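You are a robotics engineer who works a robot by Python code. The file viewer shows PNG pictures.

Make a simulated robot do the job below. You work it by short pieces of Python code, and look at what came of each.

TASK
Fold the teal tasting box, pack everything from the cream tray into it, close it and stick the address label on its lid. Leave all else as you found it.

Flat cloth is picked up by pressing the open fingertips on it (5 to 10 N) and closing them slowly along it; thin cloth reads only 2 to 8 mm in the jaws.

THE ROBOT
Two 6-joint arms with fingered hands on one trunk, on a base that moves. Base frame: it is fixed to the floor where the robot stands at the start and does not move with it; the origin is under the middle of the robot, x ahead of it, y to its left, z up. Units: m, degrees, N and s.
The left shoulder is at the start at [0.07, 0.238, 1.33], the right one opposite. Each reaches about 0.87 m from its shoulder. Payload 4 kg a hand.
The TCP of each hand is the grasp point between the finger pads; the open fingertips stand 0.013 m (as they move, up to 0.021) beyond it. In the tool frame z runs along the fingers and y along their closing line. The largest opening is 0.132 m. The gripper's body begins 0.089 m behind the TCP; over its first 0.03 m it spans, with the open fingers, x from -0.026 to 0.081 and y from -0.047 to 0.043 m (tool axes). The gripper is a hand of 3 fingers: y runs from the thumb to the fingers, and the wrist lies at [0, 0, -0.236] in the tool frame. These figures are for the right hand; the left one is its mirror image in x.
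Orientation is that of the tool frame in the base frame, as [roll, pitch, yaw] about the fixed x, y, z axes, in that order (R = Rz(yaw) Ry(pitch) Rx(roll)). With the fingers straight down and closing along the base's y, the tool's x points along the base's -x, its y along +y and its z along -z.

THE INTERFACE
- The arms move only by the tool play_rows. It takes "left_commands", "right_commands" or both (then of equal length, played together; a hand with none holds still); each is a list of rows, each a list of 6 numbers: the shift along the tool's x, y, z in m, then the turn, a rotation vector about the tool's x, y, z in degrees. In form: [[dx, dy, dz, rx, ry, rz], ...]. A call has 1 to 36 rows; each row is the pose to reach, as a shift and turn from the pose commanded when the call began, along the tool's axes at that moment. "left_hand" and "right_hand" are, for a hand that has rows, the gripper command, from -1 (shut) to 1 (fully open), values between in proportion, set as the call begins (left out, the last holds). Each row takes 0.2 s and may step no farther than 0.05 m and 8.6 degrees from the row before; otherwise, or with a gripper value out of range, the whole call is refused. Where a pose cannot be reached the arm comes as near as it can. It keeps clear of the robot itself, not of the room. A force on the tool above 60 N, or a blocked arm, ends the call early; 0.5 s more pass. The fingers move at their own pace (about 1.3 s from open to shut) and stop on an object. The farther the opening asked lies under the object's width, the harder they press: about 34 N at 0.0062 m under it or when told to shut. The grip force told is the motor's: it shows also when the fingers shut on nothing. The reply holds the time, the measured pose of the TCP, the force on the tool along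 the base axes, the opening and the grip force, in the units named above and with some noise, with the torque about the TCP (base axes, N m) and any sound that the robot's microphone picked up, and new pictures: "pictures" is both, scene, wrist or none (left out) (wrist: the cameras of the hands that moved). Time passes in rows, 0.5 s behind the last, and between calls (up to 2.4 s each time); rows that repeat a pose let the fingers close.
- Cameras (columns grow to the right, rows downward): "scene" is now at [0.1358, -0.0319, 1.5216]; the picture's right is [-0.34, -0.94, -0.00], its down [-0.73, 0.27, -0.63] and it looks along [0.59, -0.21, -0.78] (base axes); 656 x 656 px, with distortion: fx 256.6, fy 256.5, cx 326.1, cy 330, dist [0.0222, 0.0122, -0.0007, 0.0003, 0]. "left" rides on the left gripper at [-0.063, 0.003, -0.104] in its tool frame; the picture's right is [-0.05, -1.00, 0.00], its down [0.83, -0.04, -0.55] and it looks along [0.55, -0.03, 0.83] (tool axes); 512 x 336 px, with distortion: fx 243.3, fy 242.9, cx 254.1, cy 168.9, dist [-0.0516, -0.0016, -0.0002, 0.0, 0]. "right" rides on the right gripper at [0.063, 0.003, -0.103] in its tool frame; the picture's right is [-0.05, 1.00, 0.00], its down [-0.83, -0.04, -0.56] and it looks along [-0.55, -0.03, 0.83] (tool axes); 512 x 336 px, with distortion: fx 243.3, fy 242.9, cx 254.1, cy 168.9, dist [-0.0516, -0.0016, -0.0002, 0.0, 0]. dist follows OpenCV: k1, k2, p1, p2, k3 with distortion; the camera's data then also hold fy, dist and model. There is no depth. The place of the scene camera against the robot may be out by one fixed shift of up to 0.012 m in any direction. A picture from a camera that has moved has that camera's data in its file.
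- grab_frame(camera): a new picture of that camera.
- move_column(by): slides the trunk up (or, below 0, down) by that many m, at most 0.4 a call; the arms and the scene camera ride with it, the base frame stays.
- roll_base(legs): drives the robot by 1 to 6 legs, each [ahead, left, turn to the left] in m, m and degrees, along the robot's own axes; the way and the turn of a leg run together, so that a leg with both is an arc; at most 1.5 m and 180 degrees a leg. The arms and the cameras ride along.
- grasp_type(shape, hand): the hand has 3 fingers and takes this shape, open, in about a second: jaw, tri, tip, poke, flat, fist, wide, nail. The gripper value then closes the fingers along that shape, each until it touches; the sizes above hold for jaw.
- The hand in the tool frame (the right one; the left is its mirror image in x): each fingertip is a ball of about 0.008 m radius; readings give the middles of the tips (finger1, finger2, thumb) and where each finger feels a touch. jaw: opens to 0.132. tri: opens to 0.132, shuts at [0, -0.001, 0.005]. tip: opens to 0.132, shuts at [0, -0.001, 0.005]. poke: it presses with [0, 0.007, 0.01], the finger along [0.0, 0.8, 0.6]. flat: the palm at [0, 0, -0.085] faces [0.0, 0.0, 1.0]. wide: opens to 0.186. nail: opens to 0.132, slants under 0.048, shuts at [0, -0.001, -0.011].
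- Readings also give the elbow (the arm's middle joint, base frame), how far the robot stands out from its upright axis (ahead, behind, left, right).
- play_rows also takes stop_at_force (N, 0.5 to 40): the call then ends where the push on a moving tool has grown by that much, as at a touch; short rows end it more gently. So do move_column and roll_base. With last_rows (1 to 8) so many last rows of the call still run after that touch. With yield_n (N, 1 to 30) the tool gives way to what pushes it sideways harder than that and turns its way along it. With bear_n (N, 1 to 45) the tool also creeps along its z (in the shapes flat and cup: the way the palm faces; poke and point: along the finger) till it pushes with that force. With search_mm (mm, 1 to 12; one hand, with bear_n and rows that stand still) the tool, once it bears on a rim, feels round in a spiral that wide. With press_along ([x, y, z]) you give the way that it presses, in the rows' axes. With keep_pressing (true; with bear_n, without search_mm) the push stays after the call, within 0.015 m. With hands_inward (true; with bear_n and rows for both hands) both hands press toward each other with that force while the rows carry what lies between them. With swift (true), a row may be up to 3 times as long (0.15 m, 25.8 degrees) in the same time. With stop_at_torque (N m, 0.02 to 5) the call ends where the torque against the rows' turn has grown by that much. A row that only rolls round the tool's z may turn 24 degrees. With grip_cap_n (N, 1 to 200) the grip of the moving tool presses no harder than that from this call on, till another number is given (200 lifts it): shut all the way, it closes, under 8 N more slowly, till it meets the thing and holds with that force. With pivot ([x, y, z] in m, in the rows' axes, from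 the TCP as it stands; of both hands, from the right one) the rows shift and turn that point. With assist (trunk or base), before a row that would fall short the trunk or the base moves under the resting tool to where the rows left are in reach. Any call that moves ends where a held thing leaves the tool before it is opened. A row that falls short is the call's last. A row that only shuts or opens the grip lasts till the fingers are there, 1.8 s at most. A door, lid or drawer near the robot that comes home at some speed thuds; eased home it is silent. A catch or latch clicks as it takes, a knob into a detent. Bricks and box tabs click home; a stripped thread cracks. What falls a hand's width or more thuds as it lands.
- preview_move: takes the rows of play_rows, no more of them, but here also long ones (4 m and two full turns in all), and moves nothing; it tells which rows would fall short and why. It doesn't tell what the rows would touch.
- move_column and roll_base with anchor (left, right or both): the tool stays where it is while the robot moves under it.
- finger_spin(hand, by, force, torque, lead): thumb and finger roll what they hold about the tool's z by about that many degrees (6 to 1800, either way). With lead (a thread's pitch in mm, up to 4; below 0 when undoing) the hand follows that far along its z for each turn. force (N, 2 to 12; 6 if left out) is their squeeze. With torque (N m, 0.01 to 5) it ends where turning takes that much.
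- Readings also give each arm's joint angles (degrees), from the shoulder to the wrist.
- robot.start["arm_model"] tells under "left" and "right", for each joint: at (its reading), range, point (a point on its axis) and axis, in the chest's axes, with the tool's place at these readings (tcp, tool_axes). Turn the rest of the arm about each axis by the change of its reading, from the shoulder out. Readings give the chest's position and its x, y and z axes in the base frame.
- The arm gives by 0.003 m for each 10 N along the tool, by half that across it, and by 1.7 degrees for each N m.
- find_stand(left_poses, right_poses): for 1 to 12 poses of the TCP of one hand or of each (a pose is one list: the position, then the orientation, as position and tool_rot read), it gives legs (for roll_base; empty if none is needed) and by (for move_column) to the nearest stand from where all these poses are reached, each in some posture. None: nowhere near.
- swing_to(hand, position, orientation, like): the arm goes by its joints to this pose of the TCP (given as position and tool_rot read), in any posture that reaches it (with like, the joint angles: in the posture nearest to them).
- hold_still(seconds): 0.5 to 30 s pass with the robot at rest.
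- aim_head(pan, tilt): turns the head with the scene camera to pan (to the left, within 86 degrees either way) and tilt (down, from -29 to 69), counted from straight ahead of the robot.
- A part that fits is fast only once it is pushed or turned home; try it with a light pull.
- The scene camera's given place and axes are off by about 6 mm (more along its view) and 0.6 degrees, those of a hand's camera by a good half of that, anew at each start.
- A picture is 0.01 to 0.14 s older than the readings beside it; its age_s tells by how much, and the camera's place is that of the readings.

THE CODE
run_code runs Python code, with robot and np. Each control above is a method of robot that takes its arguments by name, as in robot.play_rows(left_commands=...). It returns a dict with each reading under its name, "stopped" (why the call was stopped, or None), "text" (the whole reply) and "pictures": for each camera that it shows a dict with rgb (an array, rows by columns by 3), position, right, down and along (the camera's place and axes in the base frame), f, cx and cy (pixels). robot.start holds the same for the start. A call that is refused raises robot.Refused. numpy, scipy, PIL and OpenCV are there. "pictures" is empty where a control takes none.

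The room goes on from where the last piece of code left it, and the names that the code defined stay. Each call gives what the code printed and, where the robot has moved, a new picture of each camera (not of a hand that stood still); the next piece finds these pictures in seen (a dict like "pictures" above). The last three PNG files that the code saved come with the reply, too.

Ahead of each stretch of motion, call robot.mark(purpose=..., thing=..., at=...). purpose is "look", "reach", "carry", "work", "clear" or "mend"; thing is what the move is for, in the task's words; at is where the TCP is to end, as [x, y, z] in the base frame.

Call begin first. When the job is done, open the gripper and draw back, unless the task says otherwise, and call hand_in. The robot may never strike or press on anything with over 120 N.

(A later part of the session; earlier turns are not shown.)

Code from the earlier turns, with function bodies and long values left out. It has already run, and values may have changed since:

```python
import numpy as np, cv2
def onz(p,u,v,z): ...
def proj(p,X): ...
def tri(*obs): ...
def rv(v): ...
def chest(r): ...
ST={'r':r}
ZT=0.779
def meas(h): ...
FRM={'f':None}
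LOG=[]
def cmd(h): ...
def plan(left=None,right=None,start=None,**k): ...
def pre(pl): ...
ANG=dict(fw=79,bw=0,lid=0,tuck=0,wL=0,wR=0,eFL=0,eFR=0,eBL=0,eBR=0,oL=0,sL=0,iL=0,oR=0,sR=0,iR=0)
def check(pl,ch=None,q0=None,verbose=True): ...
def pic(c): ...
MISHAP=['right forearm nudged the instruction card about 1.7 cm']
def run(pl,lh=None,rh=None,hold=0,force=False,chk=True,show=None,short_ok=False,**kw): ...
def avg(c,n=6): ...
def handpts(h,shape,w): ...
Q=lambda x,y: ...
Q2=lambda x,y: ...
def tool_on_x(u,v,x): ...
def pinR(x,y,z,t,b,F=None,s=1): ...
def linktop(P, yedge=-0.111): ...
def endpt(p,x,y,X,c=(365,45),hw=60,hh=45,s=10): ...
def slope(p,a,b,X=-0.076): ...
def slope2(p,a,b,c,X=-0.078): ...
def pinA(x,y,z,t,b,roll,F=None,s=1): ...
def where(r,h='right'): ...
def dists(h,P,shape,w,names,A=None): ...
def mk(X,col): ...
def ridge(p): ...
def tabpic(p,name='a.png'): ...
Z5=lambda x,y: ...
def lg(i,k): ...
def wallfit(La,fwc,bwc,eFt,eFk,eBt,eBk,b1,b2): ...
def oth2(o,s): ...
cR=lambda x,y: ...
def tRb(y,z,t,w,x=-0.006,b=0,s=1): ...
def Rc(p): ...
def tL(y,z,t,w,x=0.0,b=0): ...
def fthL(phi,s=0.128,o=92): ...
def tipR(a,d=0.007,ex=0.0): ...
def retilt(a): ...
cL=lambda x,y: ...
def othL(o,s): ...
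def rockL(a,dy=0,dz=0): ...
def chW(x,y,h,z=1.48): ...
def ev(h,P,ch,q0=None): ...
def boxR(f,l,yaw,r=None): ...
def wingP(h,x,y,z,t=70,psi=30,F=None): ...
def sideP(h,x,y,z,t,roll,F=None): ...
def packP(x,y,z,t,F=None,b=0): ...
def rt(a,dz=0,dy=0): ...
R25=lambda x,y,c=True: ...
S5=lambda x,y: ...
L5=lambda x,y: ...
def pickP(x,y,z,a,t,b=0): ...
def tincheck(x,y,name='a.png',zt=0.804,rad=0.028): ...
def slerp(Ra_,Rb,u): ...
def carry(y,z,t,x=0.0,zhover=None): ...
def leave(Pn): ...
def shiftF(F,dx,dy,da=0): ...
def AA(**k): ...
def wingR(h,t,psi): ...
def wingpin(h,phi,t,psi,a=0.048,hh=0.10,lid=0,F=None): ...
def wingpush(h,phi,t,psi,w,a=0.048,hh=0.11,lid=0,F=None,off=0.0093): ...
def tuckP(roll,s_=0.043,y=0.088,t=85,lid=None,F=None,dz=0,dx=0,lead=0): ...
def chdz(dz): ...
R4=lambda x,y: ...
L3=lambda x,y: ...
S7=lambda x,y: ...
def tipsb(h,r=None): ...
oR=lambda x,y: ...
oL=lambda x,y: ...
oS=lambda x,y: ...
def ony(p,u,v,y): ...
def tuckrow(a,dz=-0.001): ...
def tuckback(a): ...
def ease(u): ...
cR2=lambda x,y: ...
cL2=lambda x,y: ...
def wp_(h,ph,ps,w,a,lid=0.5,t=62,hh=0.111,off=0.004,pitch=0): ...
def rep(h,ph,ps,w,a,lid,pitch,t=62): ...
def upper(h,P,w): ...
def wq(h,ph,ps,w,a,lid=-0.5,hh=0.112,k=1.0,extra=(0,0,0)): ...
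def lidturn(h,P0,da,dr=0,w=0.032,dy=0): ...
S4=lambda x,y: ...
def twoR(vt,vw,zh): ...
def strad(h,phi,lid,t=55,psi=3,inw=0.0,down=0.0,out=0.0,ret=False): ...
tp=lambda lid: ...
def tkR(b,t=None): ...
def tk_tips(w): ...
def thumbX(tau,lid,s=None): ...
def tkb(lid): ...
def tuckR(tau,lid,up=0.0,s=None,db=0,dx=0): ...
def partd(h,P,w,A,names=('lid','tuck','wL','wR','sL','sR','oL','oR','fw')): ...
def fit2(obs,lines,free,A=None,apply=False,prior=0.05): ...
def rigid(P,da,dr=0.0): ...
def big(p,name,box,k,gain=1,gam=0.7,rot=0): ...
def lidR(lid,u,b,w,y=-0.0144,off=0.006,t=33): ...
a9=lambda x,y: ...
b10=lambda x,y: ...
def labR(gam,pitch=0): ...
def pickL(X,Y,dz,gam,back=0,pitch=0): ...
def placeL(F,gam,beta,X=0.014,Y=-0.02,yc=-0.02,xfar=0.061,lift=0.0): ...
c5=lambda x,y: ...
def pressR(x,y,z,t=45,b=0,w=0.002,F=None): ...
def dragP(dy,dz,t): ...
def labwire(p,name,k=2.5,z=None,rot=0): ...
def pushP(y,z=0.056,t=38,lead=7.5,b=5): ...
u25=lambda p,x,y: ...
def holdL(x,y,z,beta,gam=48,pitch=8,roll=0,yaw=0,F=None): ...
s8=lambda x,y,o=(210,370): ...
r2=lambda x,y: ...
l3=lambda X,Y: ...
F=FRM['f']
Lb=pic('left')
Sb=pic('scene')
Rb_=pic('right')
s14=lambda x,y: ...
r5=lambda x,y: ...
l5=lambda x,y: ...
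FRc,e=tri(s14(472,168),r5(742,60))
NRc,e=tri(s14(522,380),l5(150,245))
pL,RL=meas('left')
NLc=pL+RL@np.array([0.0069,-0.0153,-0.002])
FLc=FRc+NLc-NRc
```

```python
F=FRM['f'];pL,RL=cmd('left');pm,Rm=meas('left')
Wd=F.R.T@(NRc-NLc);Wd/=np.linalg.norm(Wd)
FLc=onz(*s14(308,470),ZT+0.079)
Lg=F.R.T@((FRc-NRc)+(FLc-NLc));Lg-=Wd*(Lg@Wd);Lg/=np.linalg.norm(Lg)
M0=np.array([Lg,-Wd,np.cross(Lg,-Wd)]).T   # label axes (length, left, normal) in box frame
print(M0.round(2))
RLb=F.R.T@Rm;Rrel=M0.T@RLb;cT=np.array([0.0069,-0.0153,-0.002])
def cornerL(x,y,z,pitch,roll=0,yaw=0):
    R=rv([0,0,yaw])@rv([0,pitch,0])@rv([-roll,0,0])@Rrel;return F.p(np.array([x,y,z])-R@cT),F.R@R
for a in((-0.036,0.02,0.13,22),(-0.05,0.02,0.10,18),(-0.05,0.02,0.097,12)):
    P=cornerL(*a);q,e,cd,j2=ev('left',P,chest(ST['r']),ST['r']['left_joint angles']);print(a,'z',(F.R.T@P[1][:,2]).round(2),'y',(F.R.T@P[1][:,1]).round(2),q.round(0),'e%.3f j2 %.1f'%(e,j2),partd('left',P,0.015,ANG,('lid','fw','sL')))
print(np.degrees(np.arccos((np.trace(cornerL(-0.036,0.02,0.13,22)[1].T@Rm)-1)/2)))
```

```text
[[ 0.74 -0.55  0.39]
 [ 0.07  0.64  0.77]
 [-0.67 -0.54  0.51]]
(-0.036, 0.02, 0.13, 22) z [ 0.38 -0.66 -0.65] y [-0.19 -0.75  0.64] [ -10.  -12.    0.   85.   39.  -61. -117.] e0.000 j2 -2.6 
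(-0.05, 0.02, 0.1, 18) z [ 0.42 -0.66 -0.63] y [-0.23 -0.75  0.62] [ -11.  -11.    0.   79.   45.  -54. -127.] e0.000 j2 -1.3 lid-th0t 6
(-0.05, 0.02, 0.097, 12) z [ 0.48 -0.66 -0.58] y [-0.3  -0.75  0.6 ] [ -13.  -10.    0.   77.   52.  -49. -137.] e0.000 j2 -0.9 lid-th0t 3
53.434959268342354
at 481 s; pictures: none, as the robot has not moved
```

```python
import inspect
Sb=pic('scene');Lb=pic('left');Rb_=pic('right')
big(Sb,'s.png',(210,370,350,490),8,gain=1.0,gam=0.9)
big(Rb_,'r.png',(0,0,512,336),2,gain=1.0,gam=0.9)
big(Lb,'l.png',(0,0,512,336),2,gain=1.0,gam=0.9)
print(ST['r']['text'])
print(F.inv(meas('left')[0]),F.inv(meas('right')[0]))
print([F.inv(t).round(4) for t in tipsb('left')],[F.inv(t).round(4) for t in tipsb('right')])
print(Rrel,cT)
```

```text
time: 479.3
left_position: [0.835, -0.2299, 0.9311]
left_tool_rot: [106.3, 9.0, 41.0]
left_force: [-0.3, 0.2, -0.1]
left_ft_torque: [-0.01, 0.01, 0.02]
left_width: 0.0153
left_finger_force: 0.1
left_shape: jaw
left_fingertips: [[-0.0116, 0.0149, 0.0049], [0.0124, 0.0149, 0.0042], [-0.0005, -0.017, 0.0039]]
left_touch: [-, -, [0.0069, -0.0153, -0.002]]
left_joint angles: [-27.1, 7.3, 0.0, 83.8, 102.5, -52.6, -110.6]
left_elbow: [0.4476, -0.0725, 1.1926]
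right_position: [1.0005, -0.3513, 0.8775]
right_tool_rot: [179.7, -42.4, 88.2]
right_force: [-1.4, 1.4, 9.7]
right_still pressing with: 10
right_ft_torque: [0.01, -0.03, 0.02]
right_width: 0.0044
right_finger_force: 0.1
right_shape: jaw
right_fingertips: [[0.0116, 0.0101, 0.0064], [-0.0115, 0.0114, 0.0049], [-0.0005, -0.0109, 0.0049]]
right_touch: [-, [-0.0163, 0.0092, 0.016], -]
right_joint angles: [17.8, -5.4, 0.0, 50.3, 40.2, -68.3, -9.4]
right_elbow: [0.7153, -0.5457, 1.1931]
left joints allow a turn about the tool's z of: [60.0, -280.0]
trunk travel left (down, up): [-0.937, 0.003]
robot x, y, heading: [0.5075, -0.3469, 2.9]
stands out: [0.542, 0.268, 0.342, 0.297]
chest position: [0.5087, -0.346, 1.4903]
chest axes: [[0.9988, 0.0492, -0.0003], [-0.0492, 0.9988, -0.0003], [0.0003, 0.0004, 1.0]]
head pan, tilt: [-20.1, 51.1]
stops so far: 2, the hardest at 61 N
[-0.1375  0.1012  0.1521] [ 0.0319 -0.0148  0.0985]
[array([-0.1384,  0.0882,  0.1667]), array([-0.1214,  0.1049,  0.1631]), array([-0.1406,  0.0997,  0.135 ])] [array([ 0.042 , -0.0019,  0.1016]), array([ 0.0433, -0.02  ,  0.0872]), array([ 0.021 , -0.0118,  0.0945])]
[[ 0.6893 -0.4162  0.5931]
 [ 0.1149 -0.7454 -0.6566]
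 [ 0.7154  0.5207 -0.466 ]] [ 0.0069 -0.0153 -0.002 ]
at 481 s; pictures: s.png, r.png, l.png
```

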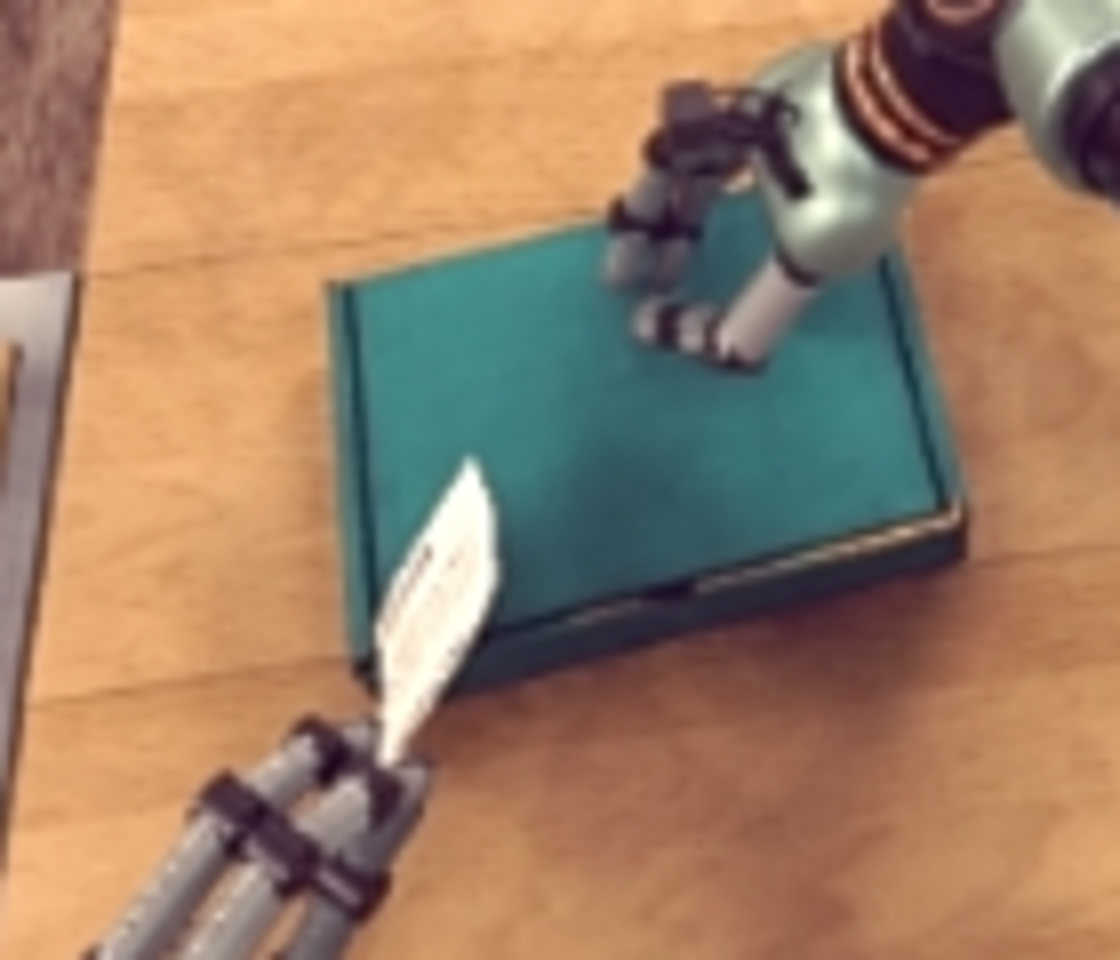

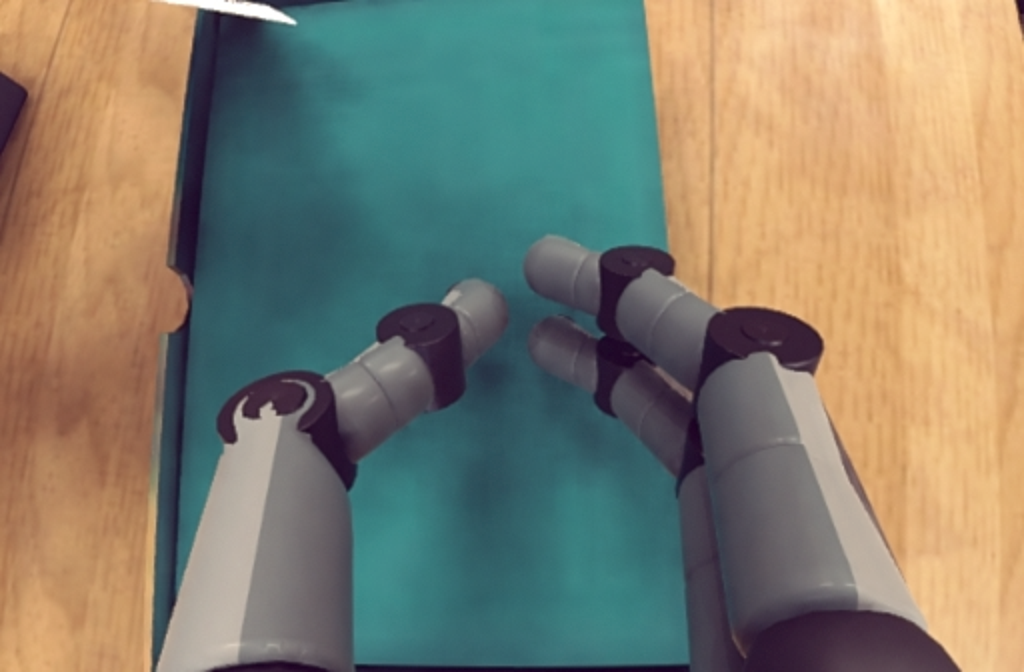

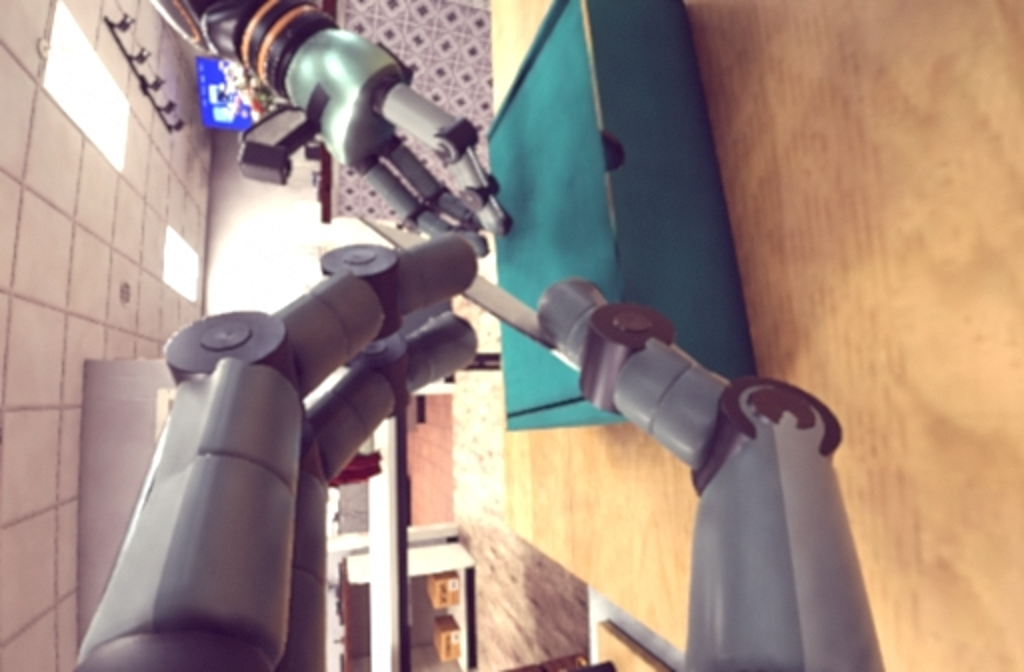

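```python
P0=cmd('left')
cor={'NL':[-0.138,0.109,0.137],'NR':[-0.089,0.052,0.186],'FR':[-0.021,0.064,0.112],'FL':[-0.06,0.11,0.078]}
corT={k:P0[1].T@(F.p(np.array(v))-P0[0]) for k,v in cor.items()}
def cors(P): return {k:F.inv(P[0]+P[1]@v).round(3).tolist() for k,v in corT.items()}
ch=chest(ST['r']);q0=ST['r']['left_joint angles']
for a in [(-0.036,0.04,0.16,15),(-0.036,0.04,0.135,22),(-0.05,0.04,0.10,18),(-0.05,0.04,0.10,12),(-0.05,0.045,0.097,12),(-0.05,0.04,0.10,12,5),(-0.05,0.04,0.10,12,-5)]:
    P=cornerL(*a);q,e,cd,j2=ev('left',P,ch,q0)
    print(a,q.round(0),'e %.3f j2 %.1f'%(e,j2),partd('left',P,0.015,ANG,('lid','fw','oL')))
    print('   ',cors(P), 'thumb',F.inv(P[0]+P[1]@np.array([-0.0005,-0.017,0.0039])).round(3))
print(ANG)
```

```text
(-0.036, 0.04, 0.16, 15) [ -14.  -10.    0.   93.   44.  -60. -121.] e 0.000 j2 -0.3 
    {'NL': [-0.036, 0.038, 0.159], 'NR': [-0.036, -0.052, 0.159], 'FR': [0.06, -0.041, 0.131], 'FL': [0.058, 0.028, 0.135]} thumb [-0.039  0.037  0.152]
(-0.036, 0.04, 0.135, 22) [ -10.   -9.    0.   87.   41.  -62. -116.] e 0.000 j2 0.3 
    {'NL': [-0.037, 0.038, 0.134], 'NR': [-0.036, -0.052, 0.134], 'FR': [0.056, -0.041, 0.095], 'FL': [0.054, 0.028, 0.098]} thumb [-0.04   0.037  0.127]
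(-0.05, 0.04, 0.1, 18) [ -11.   -8.    0.   80.   48.  -54. -126.] e 0.000 j2 1.4 lid-th0t 6
    {'NL': [-0.051, 0.038, 0.099], 'NR': [-0.05, -0.052, 0.099], 'FR': [0.045, -0.041, 0.066], 'FL': [0.042, 0.028, 0.07]} thumb [-0.054  0.037  0.092]
(-0.05, 0.04, 0.1, 12) [ -13.   -8.    0.   79.   54.  -50. -136.] e 0.000 j2 1.7 lid-th0t 6
    {'NL': [-0.05, 0.038, 0.099], 'NR': [-0.05, -0.052, 0.099], 'FR': [0.048, -0.041, 0.076], 'FL': [0.045, 0.028, 0.08]} thumb [-0.053  0.037  0.091]
(-0.05, 0.045, 0.097, 12) [ -13.   -7.    0.   78.   56.  -50. -136.] e 0.000 j2 2.5 lid-th0t 3
    {'NL': [-0.05, 0.043, 0.096], 'NR': [-0.05, -0.047, 0.096], 'FR': [0.048, -0.036, 0.073], 'FL': [0.045, 0.033, 0.077]} thumb [-0.053  0.042  0.088]
(-0.05, 0.04, 0.1, 12, 5) [ -12.   -6.    0.   76.   63.  -50. -139.] e 0.000 j2 3.3 lid-th0t 6, fw-th2 12
    {'NL': [-0.05, 0.038, 0.099], 'NR': [-0.049, -0.051, 0.107], 'FR': [0.049, -0.041, 0.083], 'FL': [0.045, 0.028, 0.081]} thumb [-0.053  0.036  0.092]
(-0.05, 0.04, 0.1, 12, -5) [ -14.  -10.    0.   81.   46.  -50. -133.] e 0.000 j2 -0.1 lid-th0t 5
    {'NL': [-0.05, 0.038, 0.099], 'NR': [-0.052, -0.051, 0.092], 'FR': [0.046, -0.04, 0.069], 'FL': [0.045, 0.028, 0.079]} thumb [-0.053  0.037  0.091]
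{'fw': 87.5, 'bw': 87.5, 'lid': 92.5, 'tuck': 90, 'wL': 88, 'wR': 88, 'eFL': 90, 'eFR': 90, 'eBL': 90, 'eBR': 90, 'oL': 90, 'sL': 88, 'iL': 92, 'oR': 90, 'sR': 76, 'iR': 104}
at 481 s; pictures: none, as the robot has not moved
```

```python
Pa=cornerL(-0.04,0.045,0.137,22)
Pm0=cornerL(-0.085,0.07,0.165,20)
Pm=(Pm0[0],slerp(P0[1],Pa[1],0.6))
Pm=(F.p(np.array([-0.08,0.07,0.165]))-Pm[1]@cT,Pm[1])
PR1=pressR(0.045,-0.03,0.115,42,0,0.004);PR2=pressR(0.045,-0.085,0.125,44,0,0.004)
pl=plan(left=[Pm,Pa],right=[PR1,PR2],rad=0.03)
check(pl)
H,N_=handpts('right','jaw',0.004)
for PL,PR in zip(pl['left'],pl['right']):
    c=cors(PL);X=np.array([F.inv(PR[0]+PR[1]@v) for v in H[:,:3]])
    C=np.array(list(c.values()));G=np.array([(1-u)*((1-v)*C[0]+v*C[1])+u*((1-v)*C[3]+v*C[2]) for u in np.linspace(0,1,8) for v in np.linspace(0,1,6)])
    d=(np.linalg.norm(X[:,None]-G[None],axis=2)-H[:,3:4]).min()
    print(c,'gap %.3f'%d)
print(pre(pl))
```

```text
left 8 rows ikerr 0.000 card 0.263 rods 0.235 q [ -11.   -9.    0.   88.   42.  -63. -115.] j2margin 1 j4min 85 |j5|max 97 |j6| 53-63 |j7|max 115
right 8 rows ikerr 0.000 card 0.092 rods 0.283 q [ 14.   3.   0.  62.  48. -78.  -7.] j2margin 5 j4min 50 |j5|max 48 |j6| 69-78 |j7|max 9
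{'NL': [-0.13, 0.104, 0.14], 'NR': [-0.085, 0.042, 0.187], 'FR': [-0.015, 0.055, 0.116], 'FL': [-0.051, 0.105, 0.083]} gap 0.072
{'NL': [-0.117, 0.094, 0.147], 'NR': [-0.078, 0.025, 0.189], 'FR': [-0.004, 0.04, 0.122], 'FL': [-0.035, 0.095, 0.093]} gap 0.057
{'NL': [-0.103, 0.084, 0.154], 'NR': [-0.071, 0.009, 0.189], 'FR': [0.007, 0.025, 0.127], 'FL': [-0.019, 0.084, 0.103]} gap 0.045
{'NL': [-0.089, 0.075, 0.158], 'NR': [-0.065, -0.007, 0.187], 'FR': [0.017, 0.01, 0.129], 'FL': [-0.003, 0.073, 0.111]} gap 0.038
{'NL': [-0.075, 0.065, 0.157], 'NR': [-0.058, -0.02, 0.179], 'FR': [0.027, -0.005, 0.126], 'FL': [0.012, 0.062, 0.114]} gap 0.031
{'NL': [-0.061, 0.056, 0.151], 'NR': [-0.051, -0.032, 0.164], 'FR': [0.037, -0.018, 0.117], 'FL': [0.028, 0.05, 0.111]} gap 0.031
{'NL': [-0.047, 0.047, 0.141], 'NR': [-0.044, -0.042, 0.145], 'FR': [0.047, -0.03, 0.103], 'FL': [0.043, 0.039, 0.104]} gap 0.033
{'NL': [-0.041, 0.043, 0.136], 'NR': [-0.04, -0.047, 0.136], 'FR': [0.052, -0.036, 0.097], 'FL': [0.05, 0.033, 0.1]} gap 0.034
[]
at 481 s; pictures: scene
```

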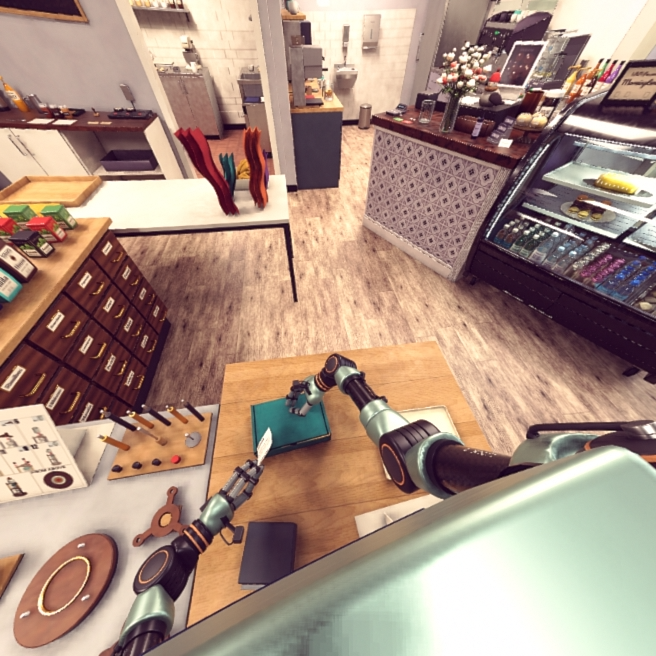

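```python
Rm=slerp(P0[1],Pa[1],0.48)
Pm=(F.p(np.array([-0.092,0.08,0.18]))-Rm@cT,Rm)
pl=plan(left=[Pm,Pa],right=[PR1,PR2],rad=0.03)
check(pl)
for PL in pl['left']: print(cors(PL))
robot.mark(purpose='mend',thing='address label',at=Pa[0].tolist())
r=run(pl)
print(r['left_touch'])
Sb=pic('scene');Lb=pic('left');Rb_=pic('right')
big(Sb,'s.png',(210,370,350,490),8,gain=1.0,gam=0.9)
big(Rb_,'r.png',(0,0,512,336),2,gain=1.0,gam=0.9)
big(Lb,'l.png',(0,0,512,336),2,gain=1.0,gam=0.9)
```

```text
left 8 rows ikerr 0.000 card 0.262 rods 0.235 q [ -11.   -9.    0.   88.   42.  -63. -115.] j2margin 1 j4min 86 |j5|max 97 |j6| 53-63 |j7|max 115
right 8 rows ikerr 0.000 card 0.092 rods 0.283 q [ 14.   3.   0.  62.  48. -78.  -7.] j2margin 5 j4min 50 |j5|max 48 |j6| 69-78 |j7|max 9
{'NL': [-0.131, 0.104, 0.144], 'NR': [-0.085, 0.042, 0.191], 'FR': [-0.015, 0.056, 0.119], 'FL': [-0.051, 0.105, 0.087]}
{'NL': [-0.117, 0.095, 0.157], 'NR': [-0.078, 0.026, 0.198], 'FR': [-0.004, 0.041, 0.131], 'FL': [-0.035, 0.096, 0.103]}
{'NL': [-0.103, 0.086, 0.167], 'NR': [-0.071, 0.01, 0.203], 'FR': [0.007, 0.026, 0.141], 'FL': [-0.019, 0.085, 0.117]}
{'NL': [-0.089, 0.076, 0.171], 'NR': [-0.065, -0.005, 0.2], 'FR': [0.017, 0.011, 0.142], 'FL': [-0.003, 0.075, 0.124]}
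{'NL': [-0.075, 0.067, 0.165], 'NR': [-0.058, -0.019, 0.186], 'FR': [0.027, -0.003, 0.134], 'FL': [0.012, 0.063, 0.122]}
{'NL': [-0.061, 0.057, 0.154], 'NR': [-0.051, -0.031, 0.167], 'FR': [0.037, -0.017, 0.119], 'FL': [0.028, 0.052, 0.113]}
{'NL': [-0.047, 0.047, 0.142], 'NR': [-0.044, -0.042, 0.146], 'FR': [0.047, -0.03, 0.104], 'FL': [0.043, 0.039, 0.105]}
{'NL': [-0.041, 0.043, 0.136], 'NR': [-0.04, -0.047, 0.136], 'FR': [0.052, -0.036, 0.097], 'FL': [0.05, 0.033, 0.1]}
left p [-0.0477  0.0323  0.1438] F [-0.9 -0.  -0.2] w 0.0132 g 0.1 tips [[-0.0593, 0.0166, 0.1454], [-0.0377, 0.0198, 0.1556], [-0.0421, 0.0416, 0.1294]]
   touch [None, None, [-0.0382, 0.0444, 0.1376]]
right p [ 0.0351 -0.0812  0.1358] F [0.3 0.  0.5] w 0.0045 g 0.1 tips [[0.0452, -0.0684, 0.1392], [0.0447, -0.0867, 0.1241], [0.0242, -0.0782, 0.1319]]
   stops so far : 2, the hardest at 61 N
[None, None, [0.0075, -0.0148, -0.0004]]
at 483 s; pictures: scene, right, left, s.png, r.png, l.png
```

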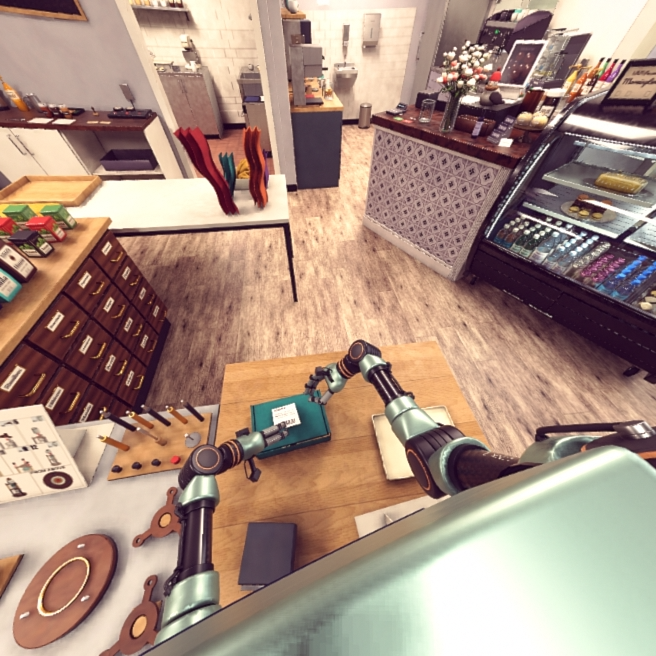

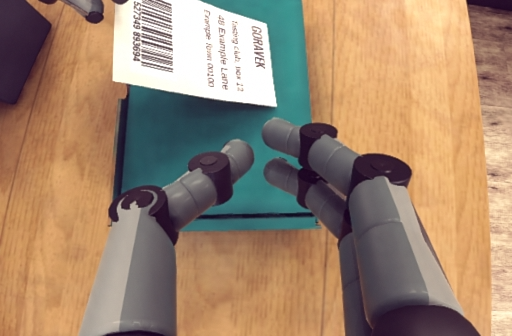

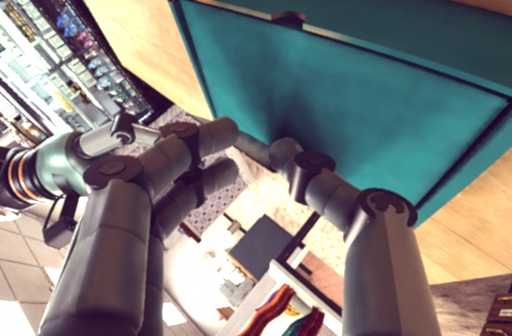

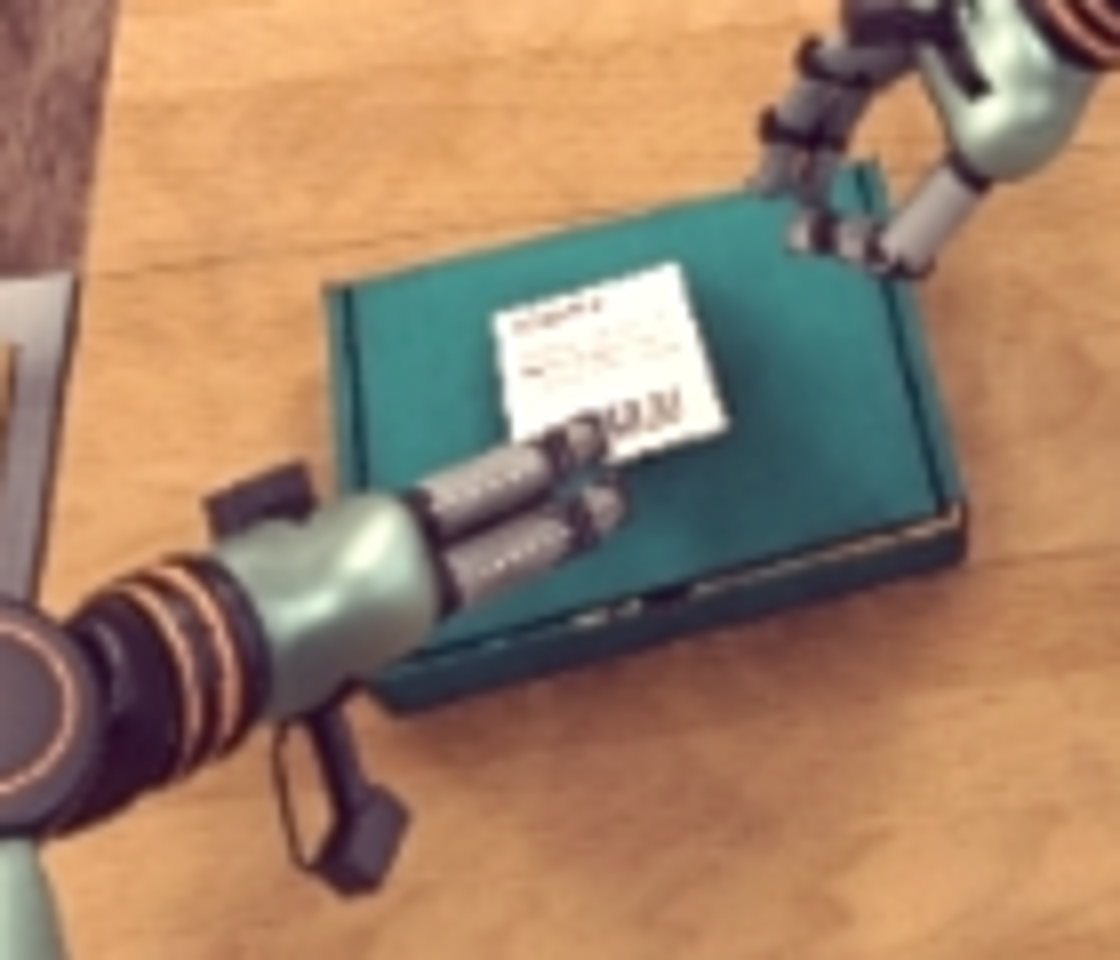

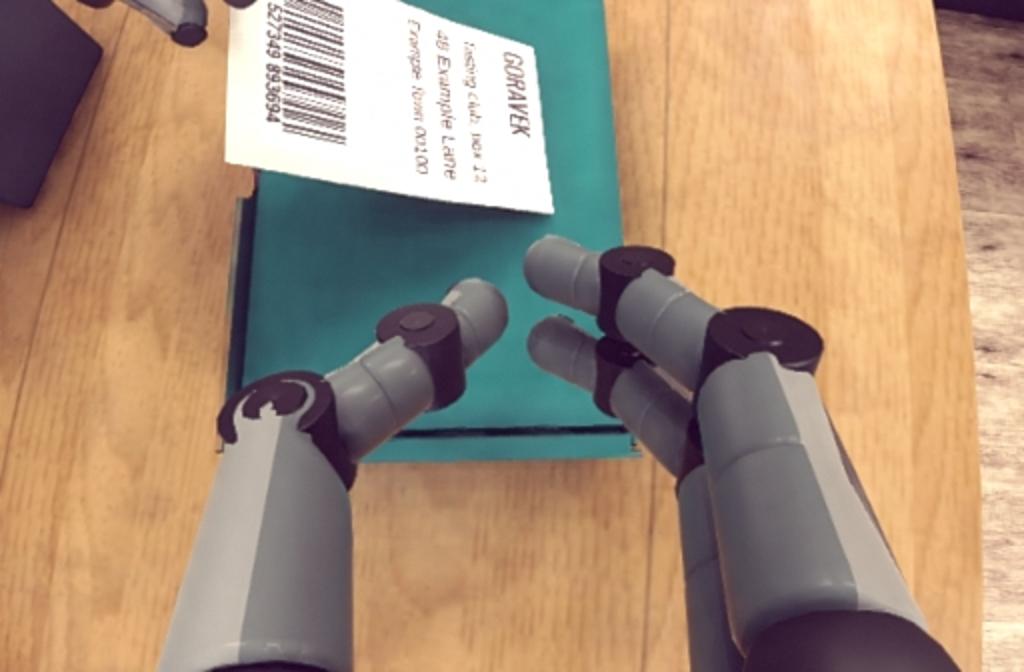

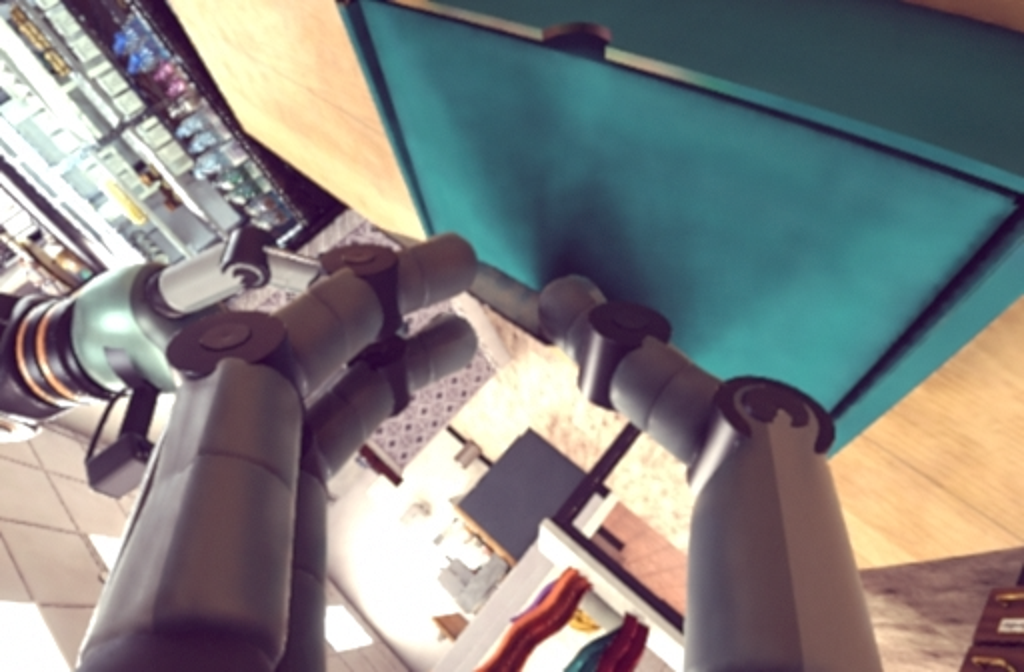

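```python
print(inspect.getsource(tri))
for k,a,b in [('FL',(492,314),(533,45)),('FR',(677,261),(554,212)),('NR',(728,428),(226,162))]:
    o=tri([s8(*a),r2(*b)])
    print(k,o if not isinstance(o,tuple) else (F.inv(o[0]).round(4),o[1]))
```

```text
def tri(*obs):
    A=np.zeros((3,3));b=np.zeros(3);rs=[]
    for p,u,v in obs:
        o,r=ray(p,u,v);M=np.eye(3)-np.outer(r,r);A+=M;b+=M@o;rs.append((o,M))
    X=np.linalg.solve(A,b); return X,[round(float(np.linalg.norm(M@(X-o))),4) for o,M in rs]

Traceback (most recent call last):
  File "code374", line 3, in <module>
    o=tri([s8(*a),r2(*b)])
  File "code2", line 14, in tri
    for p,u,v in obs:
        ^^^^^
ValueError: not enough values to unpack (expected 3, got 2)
at 483 s; pictures: none, as the robot has not moved
```

```python
for k,a,b in [('FL',(492,314),(533,45)),('FR',(677,261),(554,212)),('NR',(728,428),(226,162))]:
    o=tri(s8(*a),r2(*b))
    print(k,F.inv(o[0]).round(4),o[1])
# box reference corners in the scene picture
for nm,a in [('back-left',(326,286)),('front-right',(965,503)),('front-left',(349,658)),('back-right',(876,160))]:
    print(nm,F.inv(onz(*s8(*a),ZT+0.077)).round(4))
```

```text
FL [0.0465 0.0522 0.0793] [0.0036, 0.0036]
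FR [ 0.0498 -0.0253  0.0812] [0.002, 0.002]
NR [-0.0437 -0.0321  0.138 ] [0.0001, 0.0001]
back-left [0.0818 0.1195 0.077 ]
front-right [-0.0746 -0.1149  0.077 ]
front-left [-0.0671  0.1217  0.077 ]
back-right [ 0.076 -0.116  0.077]
at 483 s; pictures: none, as the robot has not moved
```

```python
HL,NL_=handpts('left','jaw',0.014);HR,NR_=handpts('right','jaw',0.004)
def gap(PL,PR,HL=HL,HR=HR):
    A=np.array([PL[0]+PL[1]@v for v in HL[:,:3]]);B=np.array([PR[0]+PR[1]@v for v in HR[:,:3]])
    D=np.linalg.norm(A[:,None]-B[None],axis=2)-HL[:,3:4]-HR[:,3][None];i,j=np.unravel_index(D.argmin(),D.shape);return round(D.min(),4),NL_[i],NR_[j]
ch=chest(ST['r']);q0=ST['r']['left_joint angles'];qr=ST['r']['right_joint angles']
for a in [(-0.045,0.047,0.098,14),(-0.045,0.047,0.097,10),(-0.045,0.047,0.097,18)]:
    PL=cornerL(*a);q,e,cd,j2=ev('left',PL,ch,q0)
    print(a,q.round(0),'e %.3f j2 %.1f'%(e,j2),partd('left',PL,0.014,ANG,('lid','fw','oL')))
    print('  tips',[F.inv(PL[0]+PL[1]@np.array(t)).round(3).tolist() for t in ST['r']['left_fingertips']])
    for b in [(0.04,0.012),(0.012,0.012),(-0.012,0.012),(-0.012,-0.005),(-0.02,-0.01),(-0.04,-0.015)]:
        PR=pressR(*b,0.086,44,0,0.004);q,e,cd,j2=ev('right',PR,ch,qr)
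        print('    ',b,gap(PL,PR),'e %.3f card %.3f j2 %.1f'%(e,cd,j2))
```

```text
(-0.045, 0.047, 0.098, 14) [ -12.   -7.    0.   78.   54.  -51. -133.] e 0.000 j2 2.8 lid-th0t 4
  tips [[-0.066, 0.018, 0.102], [-0.046, 0.021, 0.116], [-0.047, 0.043, 0.089]]
     (0.04, 0.012) (np.float64(0.0299), 'f10t', 'th2') e 0.000 card 0.111 j2 1.7
     (0.012, 0.012) (np.float64(0.0098), 'f10t', 'th1') e 0.000 card 0.082 j2 0.9
     (-0.012, 0.012) (np.float64(-0.0034), 'f10t', 'th1') e 0.000 card 0.064 j2 0.1
     (-0.012, -0.005) (np.float64(0.0111), 'f10t', 'th0') e 0.000 card 0.062 j2 2.0
     (-0.02, -0.01) (np.float64(0.0138), 'f10t', 'th0') e 0.000 card 0.057 j2 2.4
     (-0.04, -0.015) (np.float64(0.0067), 'f10t', 'f10t') e 0.000 card 0.047 j2 2.5
(-0.045, 0.047, 0.097, 10) [ -12.   -7.    0.   77.   58.  -49. -140.] e 0.000 j2 3.0 lid-th0t 3
  tips [[-0.066, 0.018, 0.1], [-0.047, 0.021, 0.114], [-0.046, 0.043, 0.088]]
     (0.04, 0.012) (np.float64(0.0311), 'f10t', 'th2') e 0.000 card 0.111 j2 1.7
     (0.012, 0.012) (np.float64(0.0107), 'f10t', 'th1') e 0.000 card 0.082 j2 0.9
     (-0.012, 0.012) (np.float64(-0.0035), 'f10t', 'th1') e 0.000 card 0.064 j2 0.1
     (-0.012, -0.005) (np.float64(0.011), 'f10t', 'th0') e 0.000 card 0.062 j2 2.0
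     (-0.02, -0.01) (np.float64(0.0133), 'f10t', 'th0') e 0.000 card 0.057 j2 2.4
     (-0.04, -0.015) (np.float64(0.0065), 'f10t', 'f10t') e 0.000 card 0.047 j2 2.5
(-0.045, 0.047, 0.097, 18) [ -10.   -7.    0.   79.   50.  -54. -127.] e 0.000 j2 2.6 lid-th0t 3
  tips [[-0.065, 0.018, 0.103], [-0.045, 0.021, 0.115], [-0.047, 0.043, 0.088]]
     (0.04, 0.012) (np.float64(0.0293), 'f10t', 'th2') e 0.000 card 0.111 j2 1.7
     (0.012, 0.012) (np.float64(0.0089), 'f10t', 'th1') e 0.000 card 0.082 j2 0.9
     (-0.012, 0.012) (np.float64(-0.0041), 'f10t', 'th1') e 0.000 card 0.064 j2 0.1
     (-0.012, -0.005) (np.float64(0.0104), 'f10t', 'th0') e 0.000 card 0.062 j2 2.0
     (-0.02, -0.01) (np.float64(0.0132), 'f10t', 'th0') e 0.000 card 0.057 j2 2.4
     (-0.04, -0.015) (np.float64(0.0058), 'f10t', 'f10t') e 0.000 card 0.047 j2 2.5
at 483 s; pictures: none, as the robot has not moved
```

```python
PLl=cornerL(-0.045,0.047,0.098,14)
PRh=pressR(0.034,0.008,0.093,44,0,0.004)
pl=plan(left=[PLl],right=[pressR(0.038,-0.025,0.112,44,0,0.004),PRh],n=6)
check(pl)
print([gap(a,b)[0] for a,b in zip(pl['left'],pl['right'])])
robot.mark(purpose='mend',thing='address label',at=PLl[0].tolist())
r=run(pl)
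print(r['left_touch'])
def shots(L=True):
    global Sb,Lb,Rb_
    Sb=pic('scene');Lb=pic('left');Rb_=pic('right')
    big(Sb,'s.png',(210,370,350,490),8,gain=1.0,gam=0.9)
    big(Rb_,'r.png',(0,0,512,336),2,gain=1.0,gam=0.9)
    if L: big(Lb,'l.png',(0,0,512,336),2,gain=1.0,gam=0.9)
shots()
```

```text
left 6 rows ikerr 0.000 card 0.273 rods 0.235 q [ -12.   -7.    0.   78.   54.  -51. -133.] j2margin 1 j4min 78 |j5|max 54 |j6| 51-61 |j7|max 133
right 6 rows ikerr 0.000 card 0.090 rods 0.256 q [ 17.  -8.   0.  51.  40. -68.  -9.] j2margin 2 j4min 51 |j5|max 47 |j6| 68-77 |j7|max 9
[np.float64(0.0905), np.float64(0.0748), np.float64(0.0601), np.float64(0.0467), np.float64(0.0347), np.float64(0.0295)]
left p [-0.0542  0.034   0.1011] F [ 0.3 -0.1 -0.3] w 0.0151 g 0.1 tips [[-0.0659, 0.0184, 0.1011], [-0.046, 0.0216, 0.1142], [-0.0477, 0.0439, 0.088]]
   touch [None, None, [-0.045, 0.048, 0.097]]
right p [0.0238 0.0126 0.1045] F [ 0.5 -0.3 -1.1] w 0.0045 g 0.2 tips [[0.0338, 0.0254, 0.1079], [0.0333, 0.0071, 0.0928], [0.0129, 0.0156, 0.1006]]
   stops so far : 2, the hardest at 61 N
[None, None, [0.0071, -0.0154, -0.0025]]
at 485 s; pictures: scene, right, left, s.png, r.png, l.png
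```

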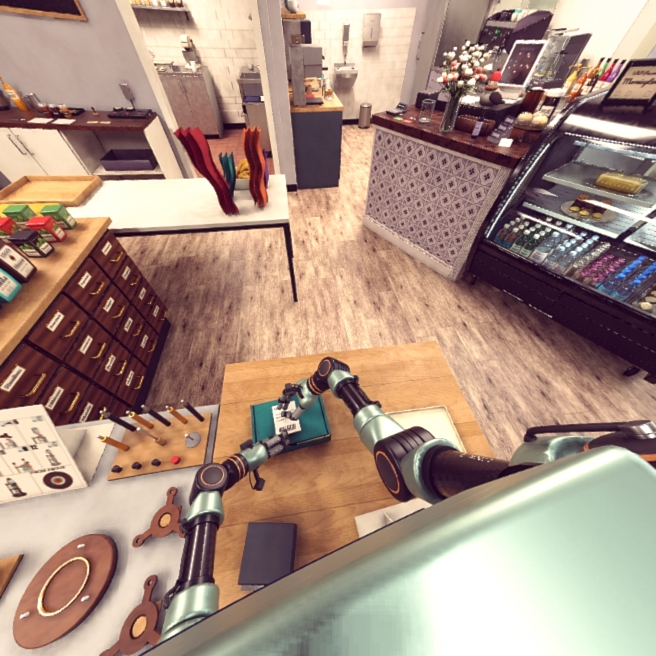

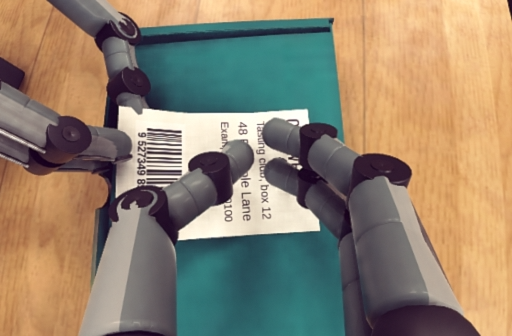

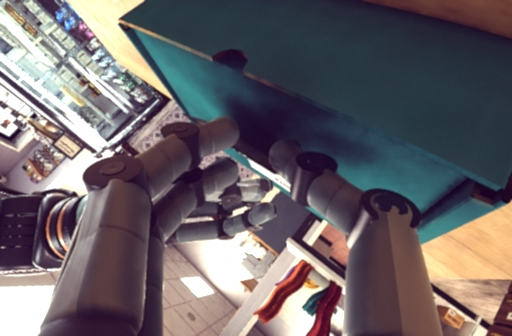

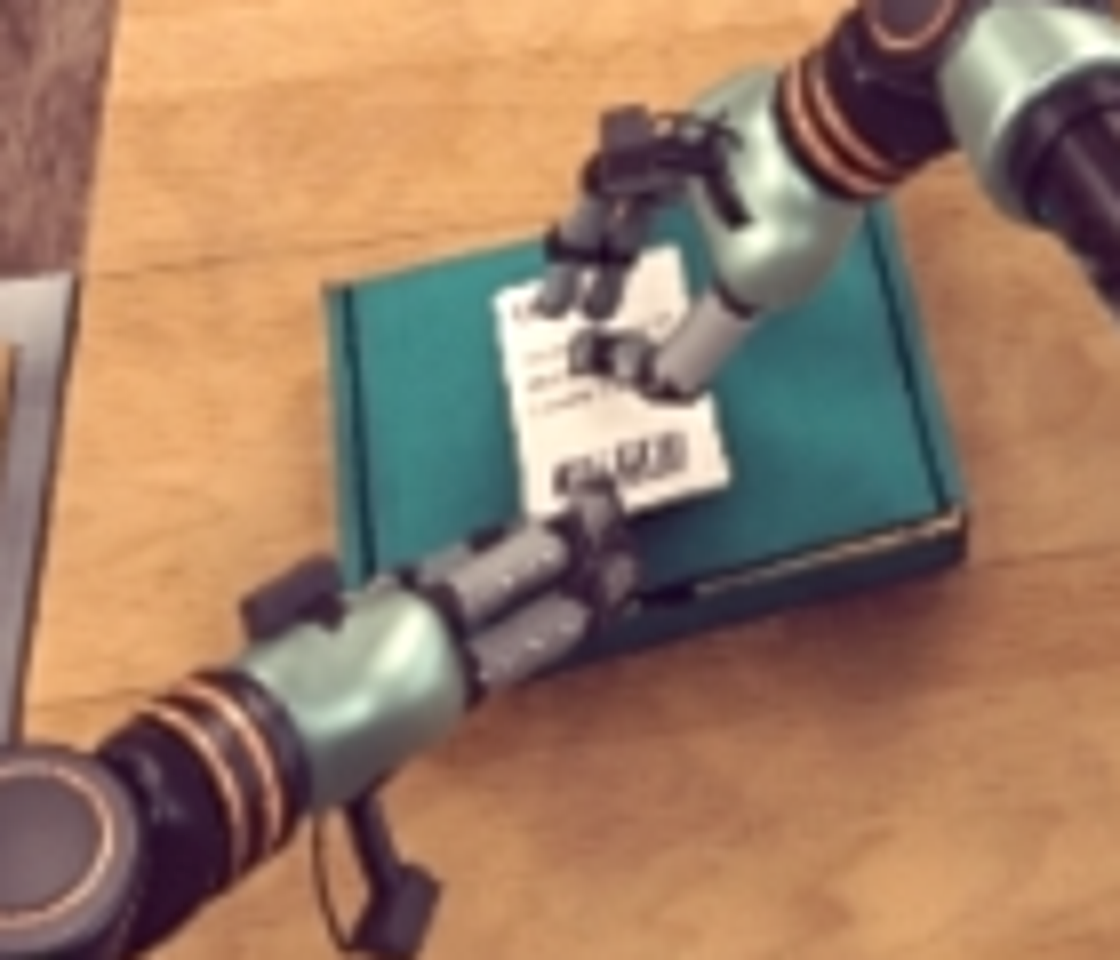

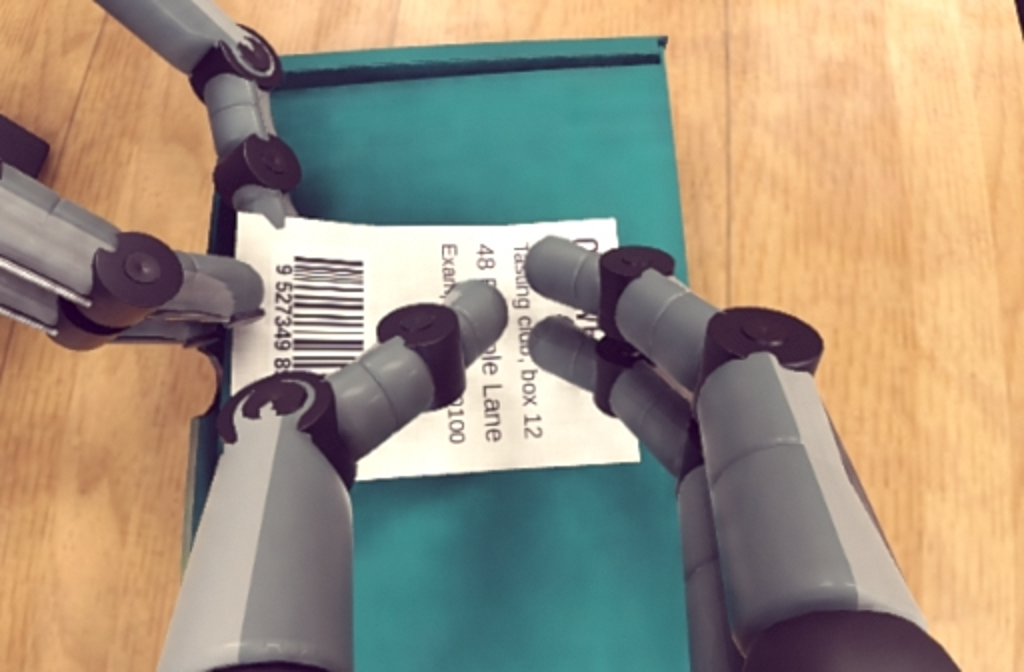

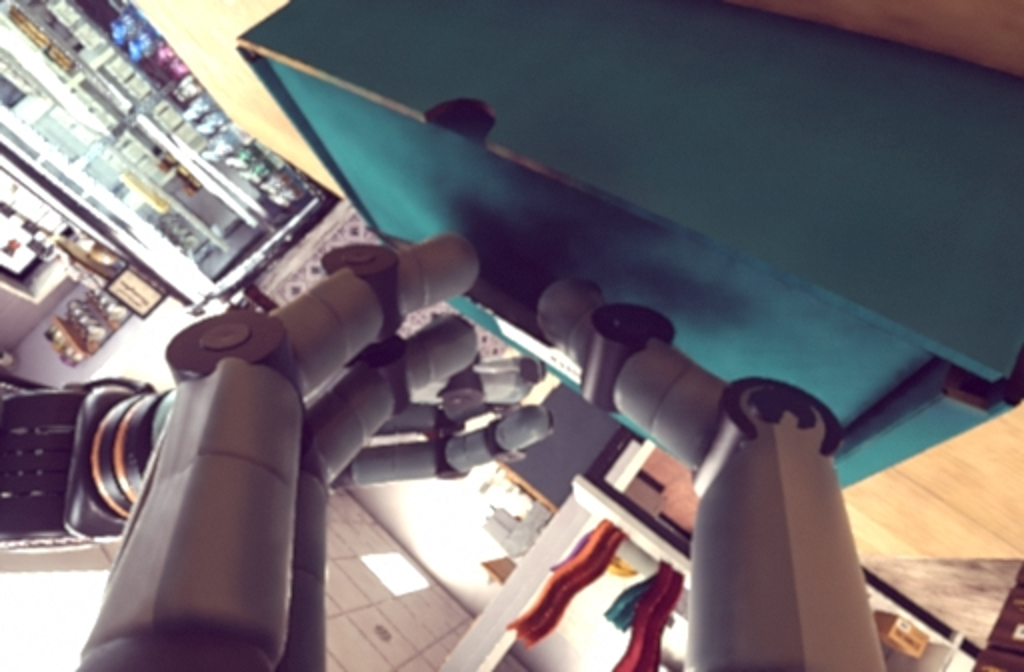

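```python
for k,a,b in [('FL',(492,291),(615,218)),('FR',(677,243),(640,461))]:
    o=tri(s8(*a),r2(*b));print(k,F.inv(o[0]).round(4),o[1],F.inv(onz(*r2(*b),ZT+0.078)).round(4))
robot.mark(purpose='work',thing='address label',at=pressR(0.034,0.008,0.086,44,0,0.004)[0].tolist())
r=run({'right':[pressR(0.034,0.008,0.0865,44,0,0.004)]+[pressR(0.034,0.008,0.0865,44,0,0.004)]*4},bear_n=15,press_along=(cmd('right')[1].T@np.array([0,0,-1.])).tolist(),keep_pressing=True,show=('left','right'))
shots()
```

```text
FL [0.0552 0.0499 0.0831] [0.0035, 0.0035] [0.0535 0.0494 0.078 ]
FR [ 0.0527 -0.0247  0.0945] [0.0012, 0.0012] [ 0.0556 -0.0251  0.078 ]
left p [-0.0532  0.0335  0.1021] Fmean [0.49 0.11 0.02] w 0.0153 g 0.1 tips [[-0.0648, 0.0179, 0.1021], [-0.045, 0.021, 0.1152], [-0.0467, 0.0434, 0.089]]
   touch [None, None, [-0.043, 0.0475, 0.0973]]
right p [0.0275 0.0142 0.0957] Fmean [ 0.96  0.75 16.03] w 0.0042 g 0.0 tips [[0.0376, 0.0269, 0.0994], [0.0332, 0.009, 0.0853], [0.0167, 0.0173, 0.0917]]
   touch [None, [0.0312, 0.0127, 0.0754], None]
   right_still pressing with : 15
   stops so far : 2, the hardest at 61 N
at 486 s; pictures: scene, right, s.png, r.png, l.png
```

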